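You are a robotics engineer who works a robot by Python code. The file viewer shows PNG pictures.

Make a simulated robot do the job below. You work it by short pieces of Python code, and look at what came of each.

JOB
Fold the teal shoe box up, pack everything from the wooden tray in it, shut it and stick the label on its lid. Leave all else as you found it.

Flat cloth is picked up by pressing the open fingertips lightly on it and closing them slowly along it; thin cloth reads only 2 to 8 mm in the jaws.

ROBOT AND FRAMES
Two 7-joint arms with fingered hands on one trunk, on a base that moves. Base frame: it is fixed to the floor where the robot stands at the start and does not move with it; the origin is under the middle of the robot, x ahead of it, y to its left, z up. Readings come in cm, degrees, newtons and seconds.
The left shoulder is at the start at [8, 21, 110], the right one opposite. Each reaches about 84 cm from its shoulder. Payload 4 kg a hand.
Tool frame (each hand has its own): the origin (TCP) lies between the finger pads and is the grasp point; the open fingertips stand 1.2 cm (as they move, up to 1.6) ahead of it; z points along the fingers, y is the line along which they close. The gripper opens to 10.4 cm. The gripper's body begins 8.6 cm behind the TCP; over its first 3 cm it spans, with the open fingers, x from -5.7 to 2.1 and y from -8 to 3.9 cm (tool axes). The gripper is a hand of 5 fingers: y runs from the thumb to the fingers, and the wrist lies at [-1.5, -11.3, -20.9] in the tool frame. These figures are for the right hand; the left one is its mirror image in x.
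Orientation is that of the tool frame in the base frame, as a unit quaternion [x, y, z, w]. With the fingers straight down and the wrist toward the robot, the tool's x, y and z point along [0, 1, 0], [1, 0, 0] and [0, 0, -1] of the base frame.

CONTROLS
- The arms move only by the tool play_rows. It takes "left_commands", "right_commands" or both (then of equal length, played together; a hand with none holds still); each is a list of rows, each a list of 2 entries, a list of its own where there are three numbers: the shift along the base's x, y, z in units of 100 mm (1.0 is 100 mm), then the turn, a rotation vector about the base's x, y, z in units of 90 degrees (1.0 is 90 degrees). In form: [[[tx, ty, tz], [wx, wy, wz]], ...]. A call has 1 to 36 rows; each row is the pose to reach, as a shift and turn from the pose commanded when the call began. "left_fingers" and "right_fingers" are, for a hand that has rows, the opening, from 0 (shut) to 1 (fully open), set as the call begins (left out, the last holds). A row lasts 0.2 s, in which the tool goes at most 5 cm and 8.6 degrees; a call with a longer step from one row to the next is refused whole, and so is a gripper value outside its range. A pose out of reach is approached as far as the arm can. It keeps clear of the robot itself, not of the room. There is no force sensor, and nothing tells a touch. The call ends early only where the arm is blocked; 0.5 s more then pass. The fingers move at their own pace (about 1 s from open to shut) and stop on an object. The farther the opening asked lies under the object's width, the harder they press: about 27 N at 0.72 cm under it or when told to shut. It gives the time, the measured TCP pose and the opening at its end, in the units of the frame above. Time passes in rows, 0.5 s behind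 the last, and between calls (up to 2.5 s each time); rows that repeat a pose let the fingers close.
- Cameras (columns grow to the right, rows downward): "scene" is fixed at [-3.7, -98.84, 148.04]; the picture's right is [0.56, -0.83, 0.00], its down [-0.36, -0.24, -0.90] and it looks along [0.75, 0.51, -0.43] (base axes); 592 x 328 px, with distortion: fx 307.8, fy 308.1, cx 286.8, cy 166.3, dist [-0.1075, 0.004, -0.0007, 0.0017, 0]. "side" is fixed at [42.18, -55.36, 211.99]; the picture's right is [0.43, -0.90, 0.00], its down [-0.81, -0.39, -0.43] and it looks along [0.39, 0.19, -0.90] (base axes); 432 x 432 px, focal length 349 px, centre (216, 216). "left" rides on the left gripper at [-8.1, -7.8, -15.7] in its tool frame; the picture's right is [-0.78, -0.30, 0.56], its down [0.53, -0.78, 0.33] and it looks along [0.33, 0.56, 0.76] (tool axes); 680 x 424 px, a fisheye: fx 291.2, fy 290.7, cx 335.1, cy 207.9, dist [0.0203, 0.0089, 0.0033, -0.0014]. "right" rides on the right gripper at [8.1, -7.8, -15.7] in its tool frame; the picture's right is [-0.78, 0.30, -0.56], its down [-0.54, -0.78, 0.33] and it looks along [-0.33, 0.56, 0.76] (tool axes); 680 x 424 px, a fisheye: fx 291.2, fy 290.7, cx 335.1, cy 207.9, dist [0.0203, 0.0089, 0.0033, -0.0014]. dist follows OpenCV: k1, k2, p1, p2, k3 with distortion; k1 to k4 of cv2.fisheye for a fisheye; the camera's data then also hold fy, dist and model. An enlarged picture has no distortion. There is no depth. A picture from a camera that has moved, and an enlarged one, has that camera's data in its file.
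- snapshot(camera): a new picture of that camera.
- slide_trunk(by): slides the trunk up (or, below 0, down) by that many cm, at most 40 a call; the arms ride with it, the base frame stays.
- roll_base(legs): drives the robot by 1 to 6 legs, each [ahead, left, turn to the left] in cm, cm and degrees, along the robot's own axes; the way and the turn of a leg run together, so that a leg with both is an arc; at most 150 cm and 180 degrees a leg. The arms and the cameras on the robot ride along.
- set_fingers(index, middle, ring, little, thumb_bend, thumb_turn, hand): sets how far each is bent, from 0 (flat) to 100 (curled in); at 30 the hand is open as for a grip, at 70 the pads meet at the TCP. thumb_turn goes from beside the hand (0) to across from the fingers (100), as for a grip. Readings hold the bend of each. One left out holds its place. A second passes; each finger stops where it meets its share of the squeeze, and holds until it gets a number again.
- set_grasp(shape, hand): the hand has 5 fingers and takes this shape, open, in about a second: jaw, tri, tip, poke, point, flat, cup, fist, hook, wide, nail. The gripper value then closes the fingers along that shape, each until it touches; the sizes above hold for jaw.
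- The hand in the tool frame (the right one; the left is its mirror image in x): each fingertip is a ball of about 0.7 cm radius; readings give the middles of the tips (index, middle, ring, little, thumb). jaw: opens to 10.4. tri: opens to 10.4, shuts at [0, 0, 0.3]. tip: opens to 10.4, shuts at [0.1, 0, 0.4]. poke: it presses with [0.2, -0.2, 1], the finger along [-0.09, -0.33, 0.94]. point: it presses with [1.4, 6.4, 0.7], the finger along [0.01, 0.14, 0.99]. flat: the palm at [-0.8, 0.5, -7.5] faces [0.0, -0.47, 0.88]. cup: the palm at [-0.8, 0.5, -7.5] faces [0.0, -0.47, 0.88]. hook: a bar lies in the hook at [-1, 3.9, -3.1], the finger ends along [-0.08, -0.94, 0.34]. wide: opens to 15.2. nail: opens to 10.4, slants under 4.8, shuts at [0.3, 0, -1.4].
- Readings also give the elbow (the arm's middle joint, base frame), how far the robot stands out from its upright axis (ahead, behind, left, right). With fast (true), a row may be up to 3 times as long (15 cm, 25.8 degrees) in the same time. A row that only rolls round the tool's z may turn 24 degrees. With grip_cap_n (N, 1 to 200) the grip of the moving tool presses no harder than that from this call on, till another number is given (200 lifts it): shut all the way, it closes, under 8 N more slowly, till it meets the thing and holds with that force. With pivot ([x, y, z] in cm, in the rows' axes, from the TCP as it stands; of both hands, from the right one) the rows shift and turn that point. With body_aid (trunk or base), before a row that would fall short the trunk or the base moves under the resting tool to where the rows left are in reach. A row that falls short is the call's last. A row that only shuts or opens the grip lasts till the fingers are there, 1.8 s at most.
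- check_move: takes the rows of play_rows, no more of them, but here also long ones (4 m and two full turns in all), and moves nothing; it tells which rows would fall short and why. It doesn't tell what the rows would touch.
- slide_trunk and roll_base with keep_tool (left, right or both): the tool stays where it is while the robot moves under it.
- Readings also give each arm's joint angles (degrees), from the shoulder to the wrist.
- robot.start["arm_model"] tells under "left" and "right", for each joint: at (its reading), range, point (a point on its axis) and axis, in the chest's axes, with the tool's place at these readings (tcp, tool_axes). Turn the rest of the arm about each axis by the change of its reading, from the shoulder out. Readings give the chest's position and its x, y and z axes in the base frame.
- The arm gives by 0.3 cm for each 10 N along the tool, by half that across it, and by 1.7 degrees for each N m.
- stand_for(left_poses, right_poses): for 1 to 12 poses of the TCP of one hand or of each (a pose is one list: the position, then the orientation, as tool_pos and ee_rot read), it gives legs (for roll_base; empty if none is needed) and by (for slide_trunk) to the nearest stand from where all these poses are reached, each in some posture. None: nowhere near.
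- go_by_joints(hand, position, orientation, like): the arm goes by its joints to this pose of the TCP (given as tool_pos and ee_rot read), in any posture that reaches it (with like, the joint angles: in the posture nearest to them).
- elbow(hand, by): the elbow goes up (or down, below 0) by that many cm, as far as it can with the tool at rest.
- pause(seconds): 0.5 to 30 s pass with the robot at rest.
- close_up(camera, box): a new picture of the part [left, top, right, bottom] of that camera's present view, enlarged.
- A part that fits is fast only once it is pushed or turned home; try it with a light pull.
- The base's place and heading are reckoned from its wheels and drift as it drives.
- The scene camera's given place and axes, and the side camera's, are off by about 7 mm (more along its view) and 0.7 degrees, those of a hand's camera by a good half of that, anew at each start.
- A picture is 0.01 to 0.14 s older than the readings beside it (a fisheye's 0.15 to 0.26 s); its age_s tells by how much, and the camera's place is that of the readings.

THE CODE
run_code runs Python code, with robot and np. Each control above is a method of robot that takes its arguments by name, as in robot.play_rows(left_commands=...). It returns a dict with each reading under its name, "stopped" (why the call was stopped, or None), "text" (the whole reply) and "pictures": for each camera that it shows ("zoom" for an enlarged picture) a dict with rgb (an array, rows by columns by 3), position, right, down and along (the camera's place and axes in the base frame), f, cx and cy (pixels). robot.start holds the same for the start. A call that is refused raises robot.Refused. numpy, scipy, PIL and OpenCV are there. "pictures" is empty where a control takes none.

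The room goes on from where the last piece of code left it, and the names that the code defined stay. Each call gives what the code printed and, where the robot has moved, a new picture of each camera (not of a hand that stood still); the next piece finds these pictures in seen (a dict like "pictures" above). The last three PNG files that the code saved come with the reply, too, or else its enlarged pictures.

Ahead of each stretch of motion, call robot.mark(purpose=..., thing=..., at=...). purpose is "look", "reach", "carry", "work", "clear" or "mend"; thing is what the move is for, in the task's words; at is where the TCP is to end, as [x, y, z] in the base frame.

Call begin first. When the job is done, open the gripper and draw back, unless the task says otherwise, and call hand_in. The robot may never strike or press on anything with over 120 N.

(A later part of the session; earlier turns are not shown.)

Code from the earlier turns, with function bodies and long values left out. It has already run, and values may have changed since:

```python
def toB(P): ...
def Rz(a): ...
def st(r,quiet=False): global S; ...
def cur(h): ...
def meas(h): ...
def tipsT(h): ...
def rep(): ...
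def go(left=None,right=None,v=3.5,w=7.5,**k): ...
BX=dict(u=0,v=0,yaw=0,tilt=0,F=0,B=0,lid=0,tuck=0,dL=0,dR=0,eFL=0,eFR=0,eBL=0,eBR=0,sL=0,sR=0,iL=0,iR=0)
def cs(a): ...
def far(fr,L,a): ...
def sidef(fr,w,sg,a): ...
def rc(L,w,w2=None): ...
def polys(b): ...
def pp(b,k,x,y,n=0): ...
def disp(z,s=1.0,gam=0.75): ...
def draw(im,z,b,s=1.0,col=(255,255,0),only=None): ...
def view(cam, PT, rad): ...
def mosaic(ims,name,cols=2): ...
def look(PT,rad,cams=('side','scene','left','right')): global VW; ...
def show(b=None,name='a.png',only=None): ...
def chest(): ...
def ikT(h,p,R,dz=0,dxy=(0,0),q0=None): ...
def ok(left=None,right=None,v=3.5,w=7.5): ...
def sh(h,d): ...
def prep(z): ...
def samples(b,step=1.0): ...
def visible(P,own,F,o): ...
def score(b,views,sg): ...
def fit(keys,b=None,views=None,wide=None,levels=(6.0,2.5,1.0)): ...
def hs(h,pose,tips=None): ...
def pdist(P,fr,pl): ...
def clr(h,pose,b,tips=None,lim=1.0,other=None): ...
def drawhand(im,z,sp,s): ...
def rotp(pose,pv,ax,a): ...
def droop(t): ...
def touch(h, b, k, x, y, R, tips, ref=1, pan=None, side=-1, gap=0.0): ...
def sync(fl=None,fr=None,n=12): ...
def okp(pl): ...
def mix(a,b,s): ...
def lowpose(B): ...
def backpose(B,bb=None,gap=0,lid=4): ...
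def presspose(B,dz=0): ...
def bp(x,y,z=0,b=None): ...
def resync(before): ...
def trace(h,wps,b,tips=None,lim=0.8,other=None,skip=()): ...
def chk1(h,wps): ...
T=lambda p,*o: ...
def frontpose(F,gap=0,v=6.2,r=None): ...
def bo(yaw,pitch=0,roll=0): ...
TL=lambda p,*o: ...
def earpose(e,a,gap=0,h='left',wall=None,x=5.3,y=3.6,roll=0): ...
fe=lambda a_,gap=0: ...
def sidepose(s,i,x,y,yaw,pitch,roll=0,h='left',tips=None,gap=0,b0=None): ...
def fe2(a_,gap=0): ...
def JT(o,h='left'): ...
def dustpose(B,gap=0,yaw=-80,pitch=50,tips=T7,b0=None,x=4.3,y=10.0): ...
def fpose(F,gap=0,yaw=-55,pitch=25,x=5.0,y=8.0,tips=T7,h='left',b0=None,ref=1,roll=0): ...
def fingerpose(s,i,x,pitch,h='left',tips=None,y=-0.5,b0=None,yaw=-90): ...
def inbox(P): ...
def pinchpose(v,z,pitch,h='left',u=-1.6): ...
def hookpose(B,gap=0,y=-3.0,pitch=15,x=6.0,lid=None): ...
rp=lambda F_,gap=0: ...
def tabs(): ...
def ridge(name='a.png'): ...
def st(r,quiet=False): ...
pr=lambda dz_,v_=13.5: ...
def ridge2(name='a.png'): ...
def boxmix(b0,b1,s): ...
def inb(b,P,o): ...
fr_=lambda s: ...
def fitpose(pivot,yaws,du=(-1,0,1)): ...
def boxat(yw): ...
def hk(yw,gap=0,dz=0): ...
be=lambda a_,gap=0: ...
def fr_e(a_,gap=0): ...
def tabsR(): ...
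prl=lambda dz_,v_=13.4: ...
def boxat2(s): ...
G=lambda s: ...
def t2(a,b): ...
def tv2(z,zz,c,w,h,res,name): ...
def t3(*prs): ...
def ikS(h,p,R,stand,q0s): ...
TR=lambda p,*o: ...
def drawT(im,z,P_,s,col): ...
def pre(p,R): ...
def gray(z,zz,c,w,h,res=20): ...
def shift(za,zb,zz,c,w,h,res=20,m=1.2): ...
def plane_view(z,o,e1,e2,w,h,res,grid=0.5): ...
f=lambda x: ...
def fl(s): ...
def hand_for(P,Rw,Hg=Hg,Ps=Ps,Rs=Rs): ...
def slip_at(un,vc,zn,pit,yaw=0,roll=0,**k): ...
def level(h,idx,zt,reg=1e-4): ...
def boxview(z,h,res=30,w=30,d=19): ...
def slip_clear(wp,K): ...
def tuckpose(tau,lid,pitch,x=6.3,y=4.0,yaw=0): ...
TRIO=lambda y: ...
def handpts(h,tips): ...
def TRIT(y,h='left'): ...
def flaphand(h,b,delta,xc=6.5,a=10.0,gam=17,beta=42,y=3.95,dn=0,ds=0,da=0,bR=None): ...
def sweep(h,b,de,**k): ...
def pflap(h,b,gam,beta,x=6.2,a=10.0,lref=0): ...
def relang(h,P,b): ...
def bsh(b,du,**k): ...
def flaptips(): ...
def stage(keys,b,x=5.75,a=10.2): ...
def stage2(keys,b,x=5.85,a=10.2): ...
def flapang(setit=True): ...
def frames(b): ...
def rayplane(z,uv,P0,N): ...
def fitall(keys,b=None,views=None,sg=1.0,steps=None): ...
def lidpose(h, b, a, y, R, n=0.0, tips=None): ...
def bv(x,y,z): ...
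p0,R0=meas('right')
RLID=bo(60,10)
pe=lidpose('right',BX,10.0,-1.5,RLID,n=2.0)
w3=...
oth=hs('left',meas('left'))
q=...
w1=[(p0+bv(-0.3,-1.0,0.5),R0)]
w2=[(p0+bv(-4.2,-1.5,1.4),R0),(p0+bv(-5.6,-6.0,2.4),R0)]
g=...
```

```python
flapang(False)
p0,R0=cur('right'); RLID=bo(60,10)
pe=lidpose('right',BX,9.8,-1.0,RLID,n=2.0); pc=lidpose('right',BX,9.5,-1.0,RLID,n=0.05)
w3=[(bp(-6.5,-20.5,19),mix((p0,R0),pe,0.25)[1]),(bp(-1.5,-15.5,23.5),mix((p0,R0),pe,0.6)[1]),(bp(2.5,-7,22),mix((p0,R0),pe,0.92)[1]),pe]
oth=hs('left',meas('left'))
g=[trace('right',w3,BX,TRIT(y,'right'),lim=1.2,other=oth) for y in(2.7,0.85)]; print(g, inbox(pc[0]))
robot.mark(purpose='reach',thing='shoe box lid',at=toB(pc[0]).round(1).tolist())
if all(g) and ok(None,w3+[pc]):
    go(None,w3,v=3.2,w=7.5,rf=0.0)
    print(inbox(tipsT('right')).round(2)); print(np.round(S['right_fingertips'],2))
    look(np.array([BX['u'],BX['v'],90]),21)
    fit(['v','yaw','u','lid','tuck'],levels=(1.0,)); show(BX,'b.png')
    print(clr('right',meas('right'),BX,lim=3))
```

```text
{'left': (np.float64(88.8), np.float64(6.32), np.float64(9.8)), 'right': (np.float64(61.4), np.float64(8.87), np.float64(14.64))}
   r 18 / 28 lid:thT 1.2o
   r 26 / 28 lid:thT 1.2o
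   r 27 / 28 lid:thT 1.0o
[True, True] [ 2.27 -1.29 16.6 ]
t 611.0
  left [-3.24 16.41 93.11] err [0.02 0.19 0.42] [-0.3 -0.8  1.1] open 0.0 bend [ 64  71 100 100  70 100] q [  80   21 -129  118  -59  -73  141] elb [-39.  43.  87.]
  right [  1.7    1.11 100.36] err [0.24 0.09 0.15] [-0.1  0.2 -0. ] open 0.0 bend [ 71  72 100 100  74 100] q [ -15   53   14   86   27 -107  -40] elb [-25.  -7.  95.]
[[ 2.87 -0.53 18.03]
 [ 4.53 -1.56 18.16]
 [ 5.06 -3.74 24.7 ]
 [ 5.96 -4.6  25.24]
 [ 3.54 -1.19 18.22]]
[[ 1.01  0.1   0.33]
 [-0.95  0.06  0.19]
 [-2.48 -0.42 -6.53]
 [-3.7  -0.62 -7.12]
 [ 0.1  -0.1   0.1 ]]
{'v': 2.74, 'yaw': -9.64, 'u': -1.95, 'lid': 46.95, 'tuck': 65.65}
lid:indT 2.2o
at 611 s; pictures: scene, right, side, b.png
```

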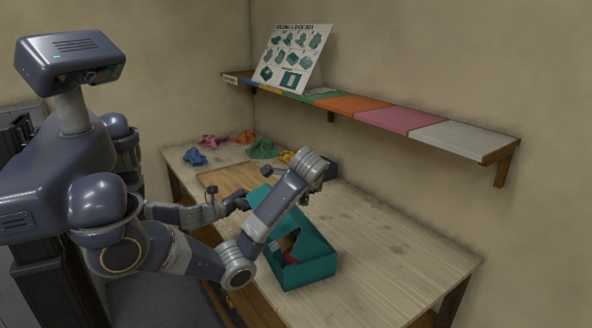

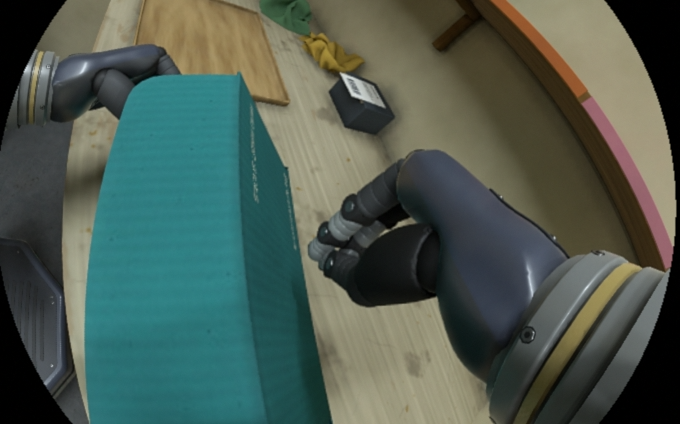

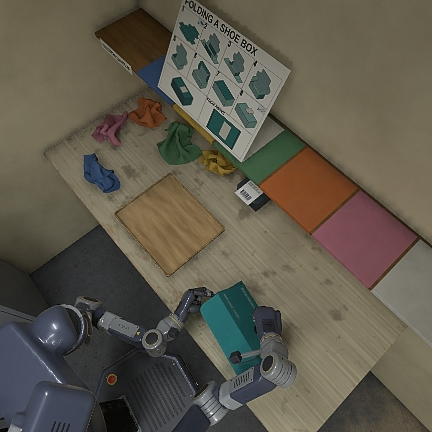

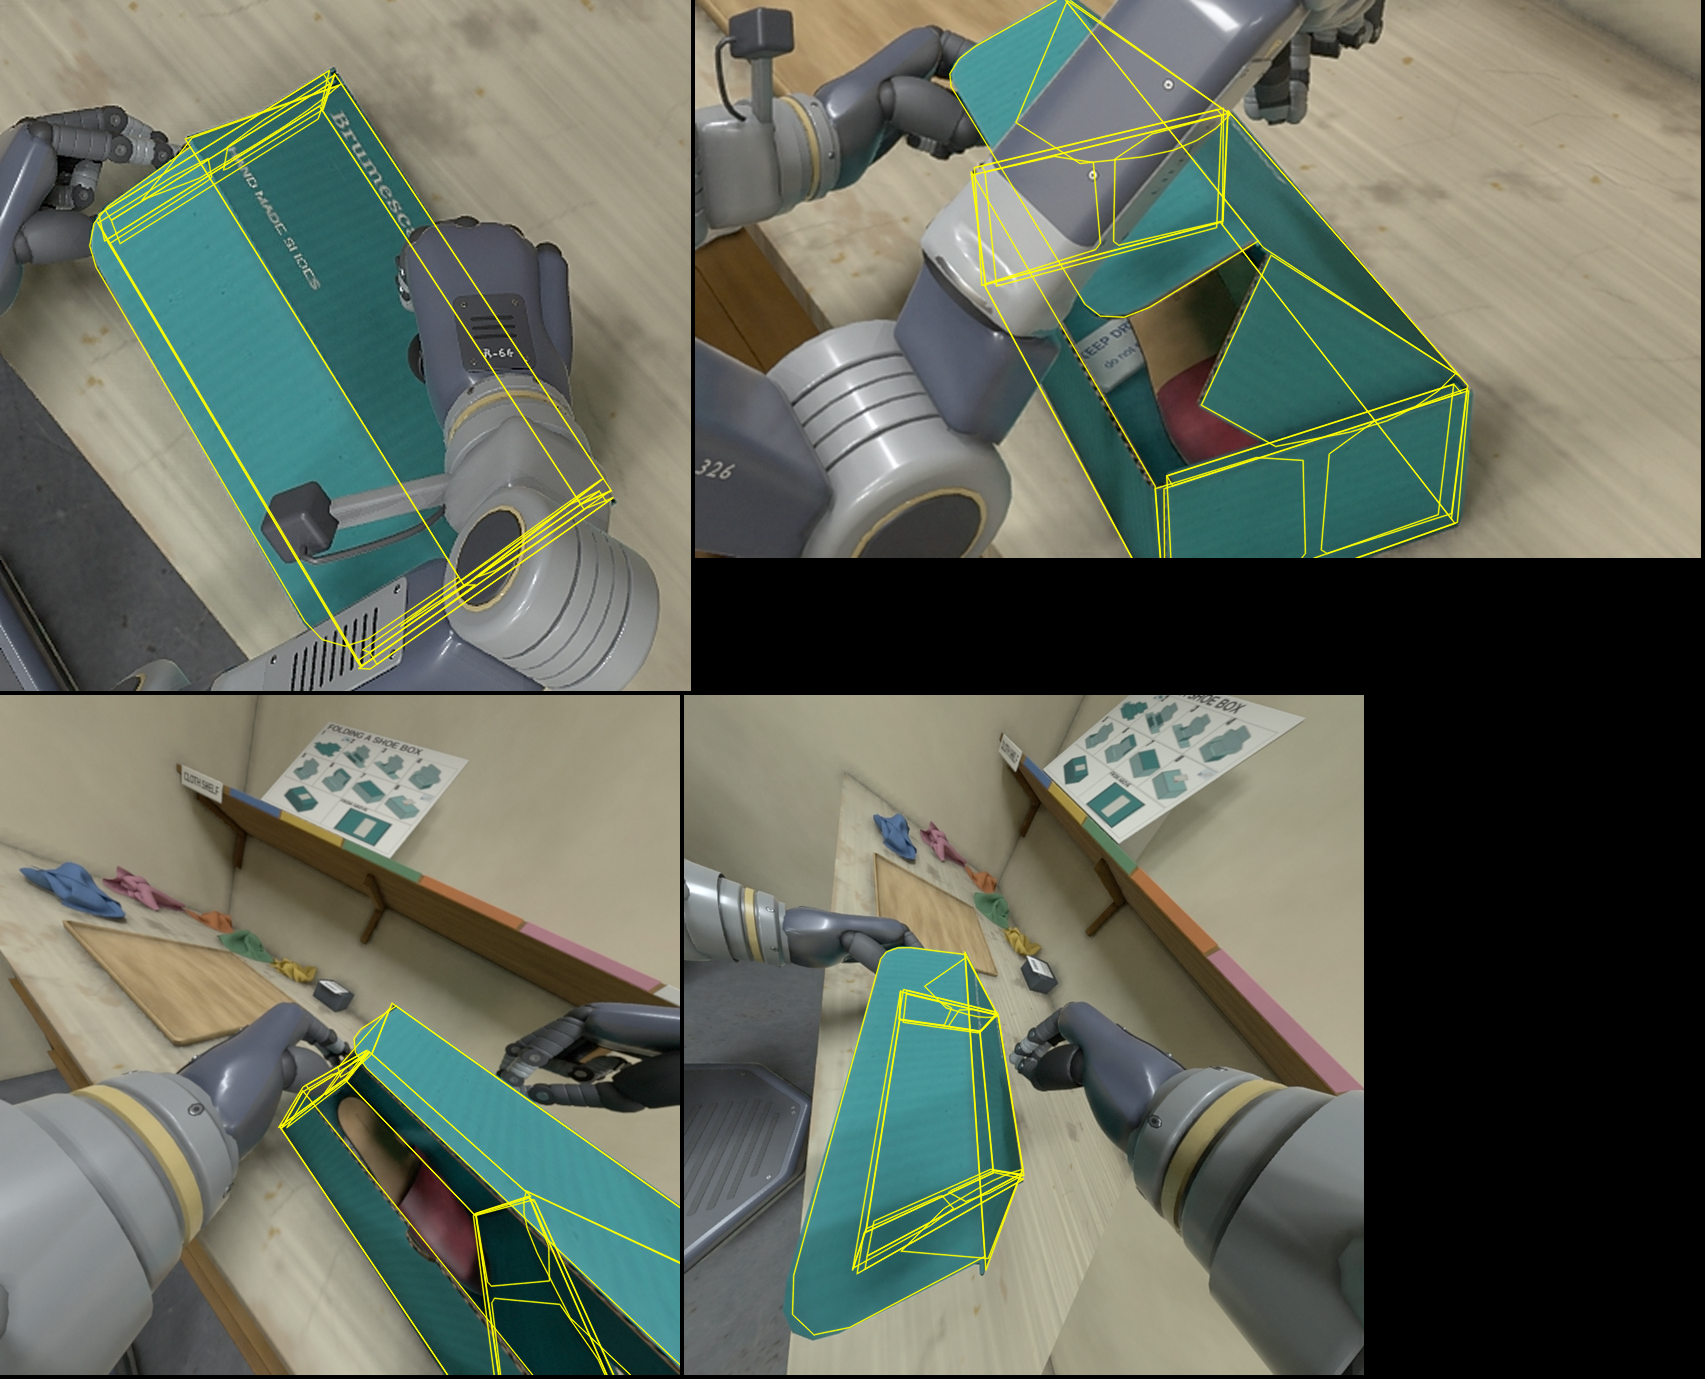

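```python
robot.mark(purpose='reach',thing='shoe box lid',at=toB(pc[0]).round(1).tolist())
r=robot.elbow(hand='right',by=11); st(r)
look(np.array([BX['u'],BX['v'],90]),21)
fit(['v','yaw','u','lid','tuck'],levels=(1.0,))
TS=np.array(S['right_fingertips'])
pc=lidpose('right',BX,9.6,-1.0,RLID,n=-0.1,tips=TS)
print(inbox(pc[0]),clr('right',pc,BX,lim=2))
if ok(None,[pc]): go(None,[pc],v=1.0,w=3)
look(np.array([BX['u'],BX['v'],90]),21)
fit(['v','yaw','u','lid','tuck'],levels=(1.0,)); show(BX,'b.png'); print(clr('right',meas('right'),BX,lim=3)); print(clr('left',meas('left'),BX,lim=3))
```

```text
t 612.8 stopped: None
  left T [-3.24 16.41 93.11] open 0.0 tri q [  80   21 -129  118  -59  -73  141] elb [-39.  44.  87.]
  right T [  1.68   1.07 100.39] open 0.0 tri q [ -44   76   65   87  -22 -108  -76] elb [-26.   9. 107.]
{'v': 2.65, 'yaw': -10.43, 'u': -1.95, 'lid': 46.95, 'tuck': 65.9}
[ 2.41 -1.07 16.56] lid:indT -0.1o, tuck:thB 1.8i
t 613.8
  left [-3.24 16.41 93.11] err [0.02 0.19 0.42] [-0.3 -0.8  1.1] open 0.0 bend [ 64  71 100 100  70 100] q [  80   21 -129  118  -59  -73  141] elb [-39.  44.  87.]
  right [ 0.4   1.27 98.75] err [0.18 0.11 0.17] [-0.  -0.2 -0.1] open 0.0 bend [ 71  72 100 100  74 100] q [ -47   72   66   90  -21 -109  -77] elb [-26.  10. 106.]
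{'v': 2.65, 'yaw': -10.34, 'u': -1.95, 'lid': 46.95, 'tuck': 65.9}
lid:indT 0.1o, tuck:thB 1.9i
F:litP 1.4i, tuck:thB 2.4i, eFL:midT 1.2o, dL:thT -0.7i, sL:midT 0.9i, rL:midT 0.9o, iL:midT 0.9i
at 614 s; pictures: scene, right, side, b.png
```

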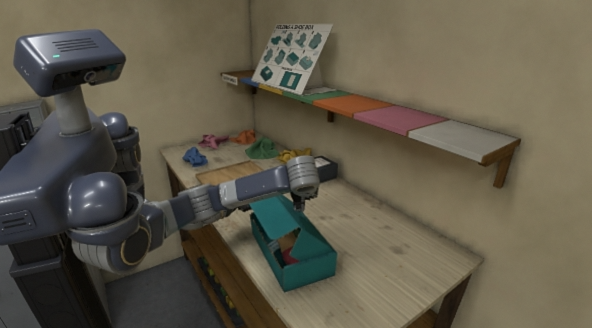

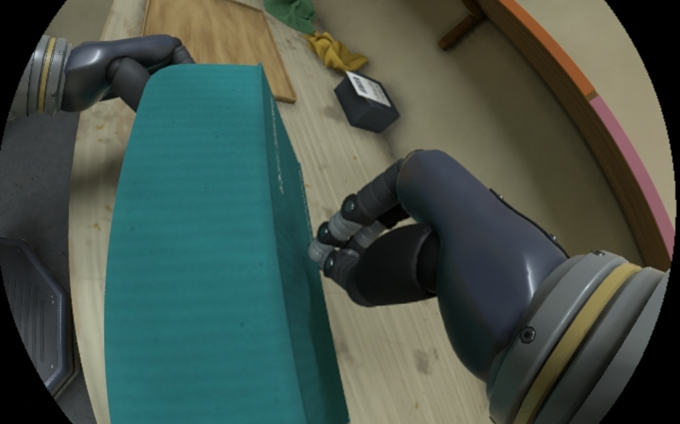

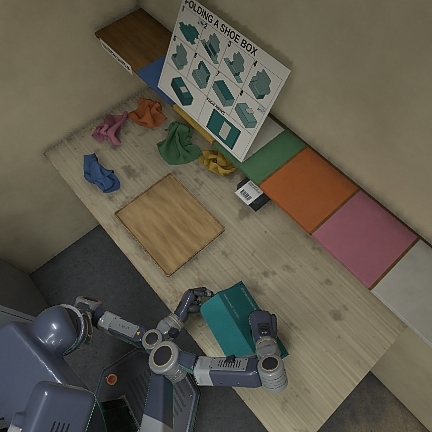

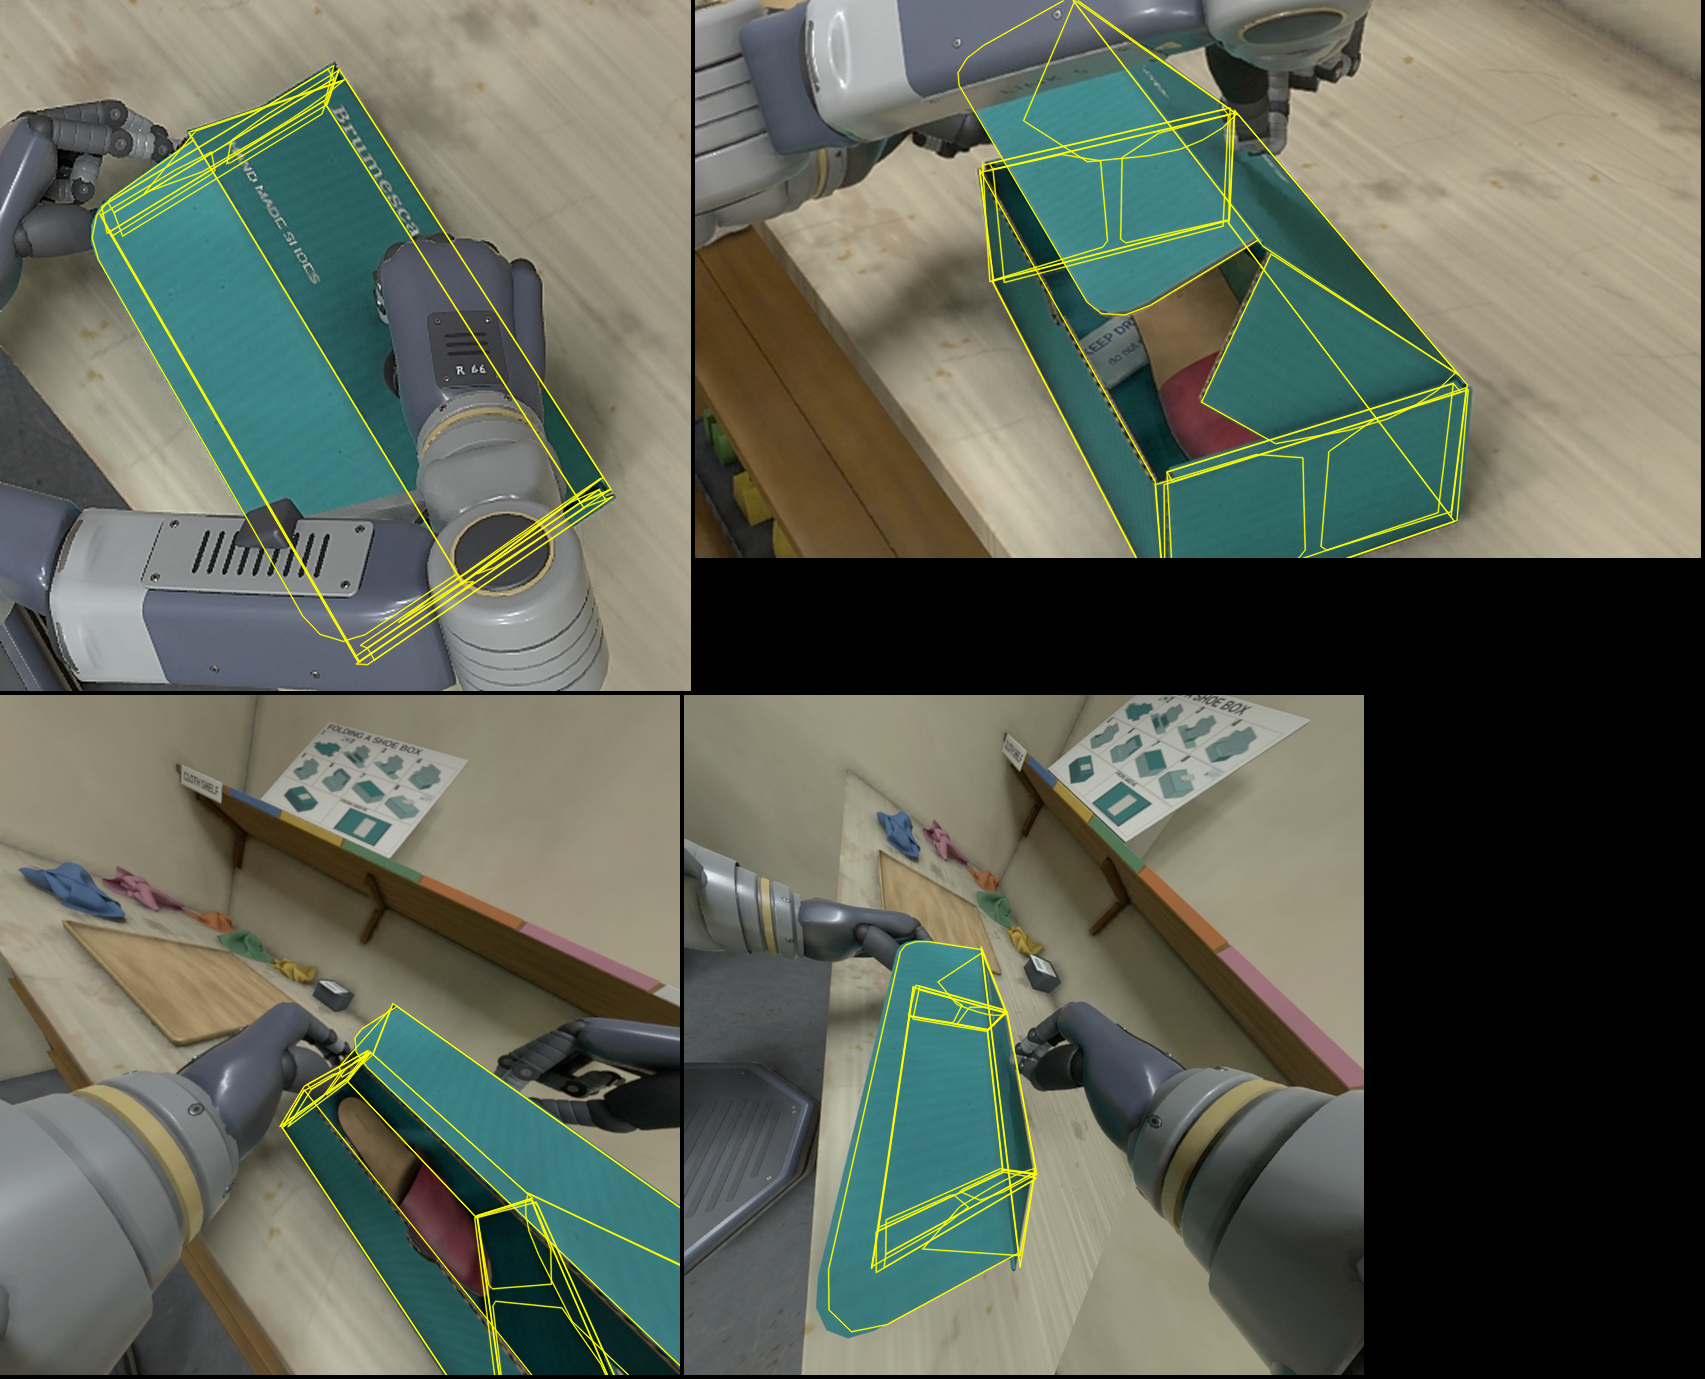

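```python
robot.mark(purpose='mend',thing='right elbow out of the way of the shoe box tuck flap',at=toB(cur('right')[0]).round(1).tolist())
r=robot.elbow(hand='right',by=-13); st(r); print(r['text'][:300])
look(np.array([BX['u'],BX['v'],90]),21)
fit(['v','yaw','u','lid','tuck'],levels=(1.0,)); show(BX,'b.png'); print(clr('right',meas('right'),BX,lim=3)); print(clr('left',meas('left'),BX,lim=3)); rep()
```

```text
t 615.6 stopped: None
  left T [-3.23 16.4  93.1 ] open 0.0 tri q [  80   21 -129  118  -59  -73  141] elb [-39.  43.  87.]
  right T [ 0.38  1.26 98.76] open 0.0 tri q [ -16   49   14   90   27 -107  -40] elb [-26.  -6.  94.]
time: 615.6
left_tool_pos: [64.18, -43.45, 93.1]
left_ee_rot: [0.44, 0.69, -0.202, 0.538]
left_opening: 0.0
left_shape: tri
left_bend: [64.0, 71.0, 100.0, 100.0, 70.0, 100.0]
left_fingertips: [[-1.0, 0.8, 0.57], [0.85, 0.43, 0.29], [2.46, -0.38, -6.54], [3.74, -0.45, -7.12], [-0.2, -0.61, 0.26]]
lef
{'v': 2.65, 'yaw': -10.43, 'u': -2.01, 'lid': 46.95, 'tuck': 65.4}
lid:indT 0.2o, tuck:thB 2.0i
F:litP 1.4i, tuck:thB 2.4i, eFL:midT 1.2o, dL:thT -0.7i, sL:midT 0.9i, rL:midT 0.9o, iL:midT 0.9i
t 615.6
  left [-3.23 16.4  93.1 ] err [0.02 0.18 0.41] [-0.3 -0.8  1.1] open 0.0 bend [ 64  71 100 100  70 100] q [  80   21 -129  118  -59  -73  141] elb [-39.  43.  87.]
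  right [ 0.38  1.26 98.76] err [0.16 0.1  0.18] [-0.1 -0.2 -0.1] open 0.0 bend [ 71  72 100 100  74 100] q [ -16   49   14   90   27 -107  -40] elb [-26.  -6.  94.]
at 616 s; pictures: scene, side, b.png
```

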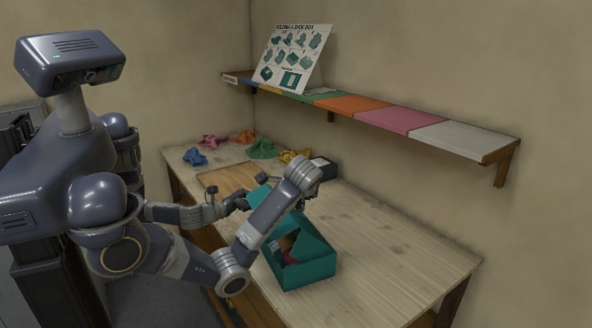

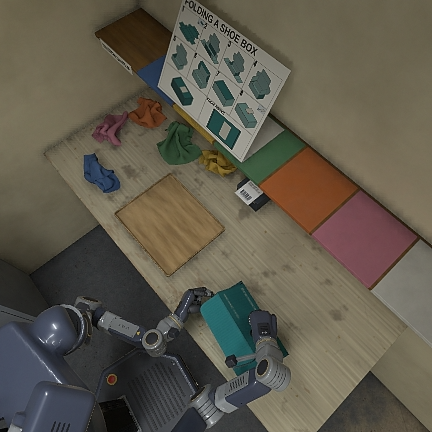

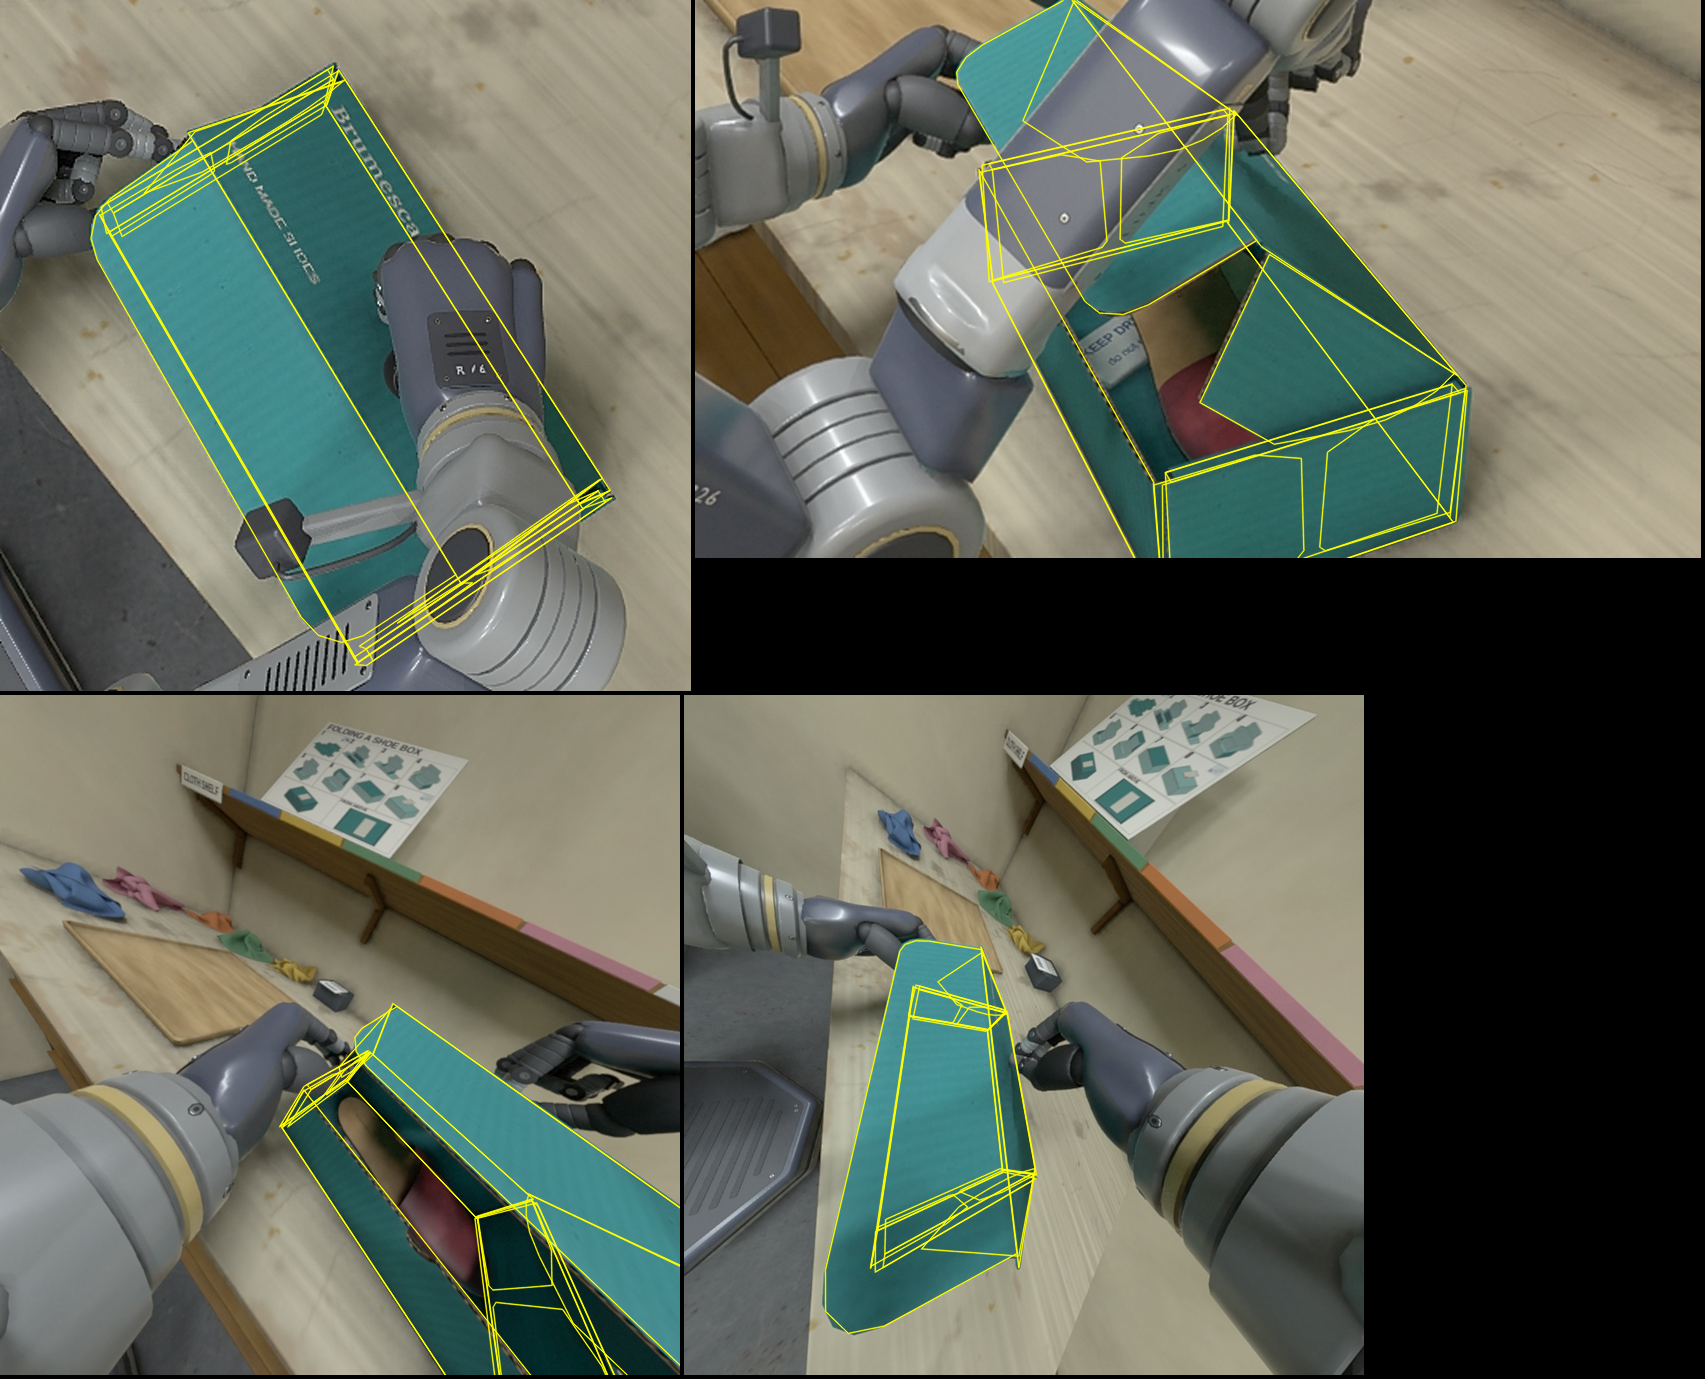

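```python
TSL=TS*[-1,1,1]
def facepose(b,k,x,y,R,tips,n=0.0):
    fr=frames(b)[k][0]; T_=R.apply(np.array(tips)[[0,1,4]]); c=T_.mean(0); out=-fr[3]; d=((T_-c)@out).min()
    return fr[0]+x*fr[1]+y*fr[2]+out*(0.72+0.12-d+n)-c,R
def armpts(h,pose=None,tips=None):
    pose=pose or meas(h); q,e,mg,pts=ikT(h,*pose); N,P,r=hs(h,pose,tips); N=list(N); P=list(P); r=list(r)
    for t in np.linspace(0,1,6): N.append('fore'); P.append(pts[3]*(1-t)+pts[5]*t); r.append(6.5 if t==0 else 5.2)
    for t in np.linspace(0,0.8,5): N.append('upper'); P.append(pts[1]*(1-t)+pts[3]*t); r.append(6.0)
    return N,np.array(P),np.array(r)
def eb(eps,tau=None,**k): return {**BX,'lid':180-BX['B']-eps,'tuck':BX['tuck'] if tau is None else tau,**k}
BX['dL']=89
RLID=cur('right')[1]
pr32=facepose(eb(32),'lid',8.4,-1.0,RLID,TS); pr24=facepose(eb(24),'lid',8.0,-1.0,RLID,TS)
print(inbox(cur('right')[0]),inbox(pr32[0]),inbox(pr24[0]))
o32=armpts('right',pr32); o24=armpts('right',pr24)
p0,R0=meas('left')
for yaw,pitch,roll in((-20,50,0),(-30,50,0),(-30,55,-25),(-30,55,25),(-20,50,-25),(-10,45,-25),(-10,45,25)):
    R=bo(yaw,pitch,roll); print(yaw,pitch,roll,'turn',round(np.degrees((R*R0.inv()).magnitude())),R.apply(TSL[[0,1,4]]).round(1).tolist()); q=None
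    for eps,tau,x,o in((32,66,6.0,o32),(32,106,6.0,o32),(24,106,5.0,o24)):
        b=eb(eps,tau); p=facepose(b,'tuck',x,0.5,R,TSL); q,e,mg,pts=ikT('left',*p,q0=q)
        print('    ',inbox(p[0]).round(1),round(e,1),round(mg),pts[3].round(),pts[5].round(),clr('left',p,b,TSL,lim=1.5,other=o), '| tip',inbox(pp(b,'tuck',7.9,0)).round(1))
```

```text
[ 2.47 -1.06 16.56] [ 1.81 -1.07 14.39] [ 1.42 -1.07 13.2 ]
-20 50 0 turn 80 [[-0.2, -1.0, -0.1], [0.6, 0.7, -0.1], [-0.0, -0.1, -0.1]]
     [-10.6   0.6  14.4] 0.0 17 [-27.  47.  93.] [-32.  18. 101.] tuck:midT 0.0o | tip [-11.5   0.   12.4]
     [-7.9  0.6 11.5] 0.0 24 [-28.  47.  93.] [-29.  18.  98.] tuck:midT 0.0o | tip [-7.1  0.   9.2]
     [-8.   0.6 10.2] 0.0 23 [-28.  48.  93.] [-29.  18.  97.] F:thT 0.6i, lid:midP 0.4i, tuck:midD 0.0o | tip [-7.1 -0.   7.1]
-30 50 0 turn 85 [[-0.4, -1.0, -0.1], [0.8, 0.6, -0.1], [-0.1, -0.1, -0.1]]
     [-10.7   0.6  14.5] 0.0 16 [-27.  51.  97.] [-29.  21. 101.] tuck:midT 0.0o | tip [-11.5   0.   12.4]
     [-8.   0.6 11.5] 0.0 24 [-29.  51.  95.] [-27.  21.  98.] lid:midP 1.5i, tuck:midT 0.0o | tip [-7.1  0.   9.2]
     [-8.1  0.6 10.3] 0.0 22 [-29.  51.  95.] [-27.  21.  97.] F:thT 0.6i, lid:midP 0.4i, tuck:midD -0.0o | tip [-7.1 -0.   7.1]
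-30 55 -25 turn 65 [[-0.4, -0.9, 0.3], [0.7, 0.5, -0.5], [-0.1, -0.1, -0.1]]
     [-10.8   0.7  14.7] 0.0 17 [-30.  52.  96.] [-29.  23.  99.] tuck:midT 0.0o | tip [-11.5   0.   12.4]
     [-8.1  0.7 11.5] 0.0 19 [-32.  51.  94.] [-26.  22.  95.] tuck:midD -0.0o | tip [-7.1  0.   9.2]
     [-8.1  0.7 10.2] 0.0 17 [-32.  52.  94.] [-26.  22.  94.] F:thT 0.6i, lid:midP 0.6i, tuck:midP -0.5o | tip [-7.1 -0.   7.1]
-30 55 25 turn 105 [[-0.3, -0.9, -0.5], [0.7, 0.6, 0.3], [-0.0, -0.0, -0.2]]
     [-10.6   0.6  14.4] 0.0 18 [-25.  50.  97.] [-30.  21. 100.] tuck:indT 0.0o | tip [-11.5   0.   12.4]
     [-7.9  0.6 11.5] 0.0 21 [-27.  50.  96.] [-27.  20.  97.] tuck:midT 0.0o | tip [-7.1  0.   9.2]
     [-8.   0.6 10.2] 0.0 19 [-27.  50.  96.] [-28.  20.  95.] F:indT 0.3i, lid:midP 1.4i, tuck:midT 0.0o | tip [-7.1 -0.   7.1]
-20 50 -25 turn 60 [[-0.2, -1.0, 0.3], [0.6, 0.6, -0.5], [-0.1, -0.1, -0.1]]
     [-10.8   0.7  14.7] 0.0 17 [-28.  49.  94.] [-31.  20. 100.] tuck:midT 0.0o | tip [-11.5   0.   12.4]
     [-7.9  0.7 11.5] 0.0 22 [-30.  49.  93.] [-28.  19.  97.] tuck:midD -0.0o | tip [-7.1  0.   9.2]
     [-8.   0.7 10.2] 0.0 20 [-30.  49.  93.] [-28.  19.  96.] F:midT 0.6i, lid:midP 0.6i, tuck:midP -0.5o | tip [-7.1 -0.   7.1]
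-10 45 -25 turn 56 [[-0.1, -1.0, 0.3], [0.5, 0.7, -0.5], [-0.1, -0.1, -0.1]]
     [-10.8   0.6  14.6] 0.0 17 [-29.  45.  91.] [-32.  17. 102.] tuck:midT 0.0o | tip [-11.5   0.   12.4]
     [-7.8  0.6 11.4] 0.0 24 [-30.  45.  91.] [-29.  17.  99.] tuck:midD -0.1o | tip [-7.1  0.   9.2]
     [-7.9  0.6 10.2] 0.0 25 [-30.  46.  91.] [-30.  17.  98.] F:midT 0.6i, lid:midP 0.7i, tuck:midP -0.5o | tip [-7.1 -0.   7.1]
-10 45 25 turn 99 [[-0.0, -0.9, -0.6], [0.5, 0.8, 0.3], [-0.0, -0.0, -0.2]]
     [-10.7   0.5  14.6] 0.0 23 [-39.  35.  85.] [-34.  12. 103.] tuck:indT 0.0o | tip [-11.5   0.   12.4]
     [-7.7  0.5 11.4] 0.0 29 [-37.  37.  86.] [-31.  11. 100.] lid:midP 1.5i, tuck:indT 0.0o | tip [-7.1  0.   9.2]
     [-7.8  0.5 10.2] 0.0 31 [-35.  38.  86.] [-31.  11.  99.] F:indT 0.5i, lid:midP 0.3i, tuck:midD -0.0o | tip [-7.1 -0.   7.1]
at 616 s; pictures: none, as the robot has not moved
```

```python
def clr2(h,pose,b,tips,panel,n=4):
    N,P,r=hs(h,pose,tips); fr,pl=frames(b)[panel]; d,zz=pdist(P,fr,pl); d=d-r-0.1; o={}
    for i in np.argsort(d): o.setdefault(N[i],round(d[i],2))
    return dict(list(o.items())[:n])
for yaw,pitch,roll in((-20,60,0),(-20,66,0),(-15,66,-10),(-15,72,0)):
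    R=bo(yaw,pitch,roll); print(yaw,pitch,roll,'turn',round(np.degrees((R*R0.inv()).magnitude()))); q=None
    for eps,tau,x,o in((32,66,6.0,o32),(32,106,6.0,o32),(25,106,5.3,o24)):
        b=eb(eps,tau); p=facepose(b,'tuck',x,0.5,R,TSL); q,e,mg,pts=ikT('left',*p,q0=q)
        print('    ',inbox(p[0]).round(1),round(e,1),round(mg),pts[3].round(),pts[5].round(),clr('left',p,b,TSL,lim=2.5,other=o), clr2('left',p,b,TSL,'tuck',5),clr2('left',p,b,TSL,'F',3))
```

```text
-20 60 0 turn 79
     [-10.6   0.6  14.4] 0.0 16 [-26.  48.  95.] [-32.  19.  97.] tuck:midT 0.0o {'midT': np.float64(0.02), 'thT': np.float64(0.1), 'indT': np.float64(0.29), 'thD': np.float64(0.5), 'midD': np.float64(0.98)} {'thT': np.float64(5.14), 'midT': np.float64(5.19), 'indT': np.float64(5.34)}
     [-7.9  0.6 11.4] 0.0 18 [-27.  48.  94.] [-29.  18.  94.] F:thD 1.6o, lid:midP 2.1i, tuck:midT 0.0o {'midT': np.float64(0.02), 'thT': np.float64(0.35), 'midD': np.float64(0.36), 'indT': np.float64(0.53), 'indD': np.float64(0.97)} {'thD': np.float64(1.57), 'thT': np.float64(1.81), 'indT': np.float64(1.99)}
     [-8.   0.6 10.2] 0.0 16 [-27.  48.  94.] [-30.  18.  93.] F:thD 0.5o, lid:midP 1.3i, tuck:midT 0.0o {'midT': np.float64(0.02), 'midD': np.float64(0.22), 'thT': np.float64(0.38), 'indT': np.float64(0.55), 'indD': np.float64(0.86)} {'thD': np.float64(0.46), 'thT': np.float64(0.55), 'indT': np.float64(0.73)}
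-20 66 0 turn 78
     [-10.6   0.6  14.3] 0.0 13 [-26.  48.  95.] [-32.  19.  95.] tuck:midT 0.0o {'midT': np.float64(0.02), 'thT': np.float64(0.08), 'indT': np.float64(0.3), 'thD': np.float64(0.35), 'midD': np.float64(1.03)} {'thT': np.float64(5.12), 'midT': np.float64(5.19), 'thD': np.float64(5.27)}
     [-7.9  0.6 11.4] 0.0 15 [-27.  48.  94.] [-29.  18.  92.] F:thD 1.4o, tuck:midT 0.0o {'midT': np.float64(0.02), 'thT': np.float64(0.34), 'midD': np.float64(0.47), 'indT': np.float64(0.53), 'indD': np.float64(1.06)} {'thD': np.float64(1.42), 'thT': np.float64(1.8), 'indT': np.float64(2.01)}
     [-8.   0.6 10.2] 0.0 13 [-27.  48.  94.] [-29.  18.  90.] F:thD 0.3o, lid:midP 1.7i, tuck:midT 0.0o {'midT': np.float64(0.02), 'midD': np.float64(0.33), 'thT': np.float64(0.36), 'indT': np.float64(0.55), 'indD': np.float64(0.96)} {'thD': np.float64(0.32), 'thT': np.float64(0.53), 'indT': np.float64(0.74)}
-15 66 -10 turn 67
     [-10.7   0.6  14.4] 0.0 15 [-27.  46.  93.] [-33.  16.  94.] tuck:midT 0.0o {'midT': np.float64(0.02), 'thT': np.float64(0.18), 'indT': np.float64(0.49), 'thD': np.float64(0.49), 'midD': np.float64(0.98)} {'midT': np.float64(5.14), 'thT': np.float64(5.23), 'thD': np.float64(5.41)}
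     [-7.9  0.6 11.4] 0.0 17 [-28.  46.  92.] [-31.  16.  91.] F:thD 1.4o, tuck:midT 0.0o {'midT': np.float64(0.02), 'thT': np.float64(0.31), 'midD': np.float64(0.42), 'indT': np.float64(0.46), 'indD': np.float64(0.95)} {'thD': np.float64(1.43), 'thT': np.float64(1.8), 'midT': np.float64(1.97)}
     [-8.   0.6 10.1] 0.0 15 [-28.  46.  92.] [-31.  16.  90.] F:thD 0.3o, lid:midP 1.7i, tuck:midT 0.0o {'midT': np.float64(0.02), 'midD': np.float64(0.29), 'thT': np.float64(0.31), 'indT': np.float64(0.43), 'indD': np.float64(0.81)} {'thD': np.float64(0.33), 'thT': np.float64(0.55), 'midT': np.float64(0.77)}
-15 72 0 turn 77
     [-10.6   0.6  14.3] 0.0 12 [-26.  46.  93.] [-33.  17.  92.] tuck:thT 0.0o {'thT': np.float64(0.01), 'midT': np.float64(0.02), 'thD': np.float64(0.18), 'indT': np.float64(0.22), 'midD': np.float64(1.07)} {'thT': np.float64(5.06), 'thD': np.float64(5.09), 'midT': np.float64(5.17)}
     [-7.8  0.6 11.4] 0.0 15 [-27.  46.  92.] [-30.  16.  89.] F:thD 1.2o, tuck:midT 0.0o {'midT': np.float64(0.02), 'thT': np.float64(0.24), 'indT': np.float64(0.37), 'midD': np.float64(0.58), 'indD': np.float64(1.0)} {'thD': np.float64(1.23), 'thT': np.float64(1.78), 'indT': np.float64(2.03)}
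     [-7.9  0.6 10.1] 0.0 14 [-27.  46.  92.] [-30.  16.  88.] F:thD 0.1o, lid:midP 2.1i, tuck:midT 0.0o {'midT': np.float64(0.02), 'thT': np.float64(0.27), 'indT': np.float64(0.38), 'midD': np.float64(0.46), 'indD': np.float64(0.91)} {'thD': np.float64(0.14), 'thT': np.float64(0.53), 'indT': np.float64(0.78)}
at 616 s; pictures: none, as the robot has not moved
```

```python
RTK=bo(-15,60,-8)
p0,R0=meas('left')
w1=[(p0+bv(-0.3,1.0,0.5),R0)]
w2=[(p0+bv(-4.5,1.3,1.3),R0),(p0+bv(-9.5,0.5,2.2),mix((p0,R0),(p0,RTK),0.15)[1])]
oR=armpts('right')
g=[trace('left',w1+w2,b,TRIT(2.7,'left'),lim=0.9,other=oR,skip=('dL:ind','dL:mid')) for b in(BX,eb(47))]; print(g)
robot.mark(purpose='clear',thing='shoe box dust flap',at=toB(w2[-1][0]).round(1).tolist())
if g[0] and ok(w1+w2):
    go(w1,None,v=0.4,w=2,lf=0.36,quiet=True)
    go(w2,None,v=2.0,w=5)
look(np.array([BX['u'],BX['v'],90]),21)
fit(['v','yaw','u','lid','tuck'],levels=(2.5,1.0)); show(BX,'b.png'); print(clr('right',meas('right'),BX,lim=3))
```

```text
l 0 / 7 dL:thT 0.8i
   l 1 / 7 dL:thT 0.4i
   l 0 / 7 dL:thT 0.9i
   l 1 / 7 dL:thT 0.7i
[True, True]
t 618.8
  left [-12.44  18.52  95.3 ] err [ 0.05 -0.09  0.  ] [-0.  -0.1  0. ] open 3.88 bend [ 55  56  95  96  55 100] q [  62   44 -147  132  -64 -104  148] elb [-30.  50.  94.]
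  right [ 0.46  1.07 98.83] err [ 0.24 -0.08  0.25] [-0.  -0.2 -0.1] open 0.0 bend [ 71  72 100 100  75 100] q [ -16   49   14   90   27 -107  -40] elb [-26.  -6.  94.]
{'v': 2.6, 'yaw': -12.75, 'u': -2.41, 'lid': 43.95, 'tuck': 64.28}
lid:indT 0.1o, tuck:thB 2.0i
at 619 s; pictures: scene, left, side, b.png
```

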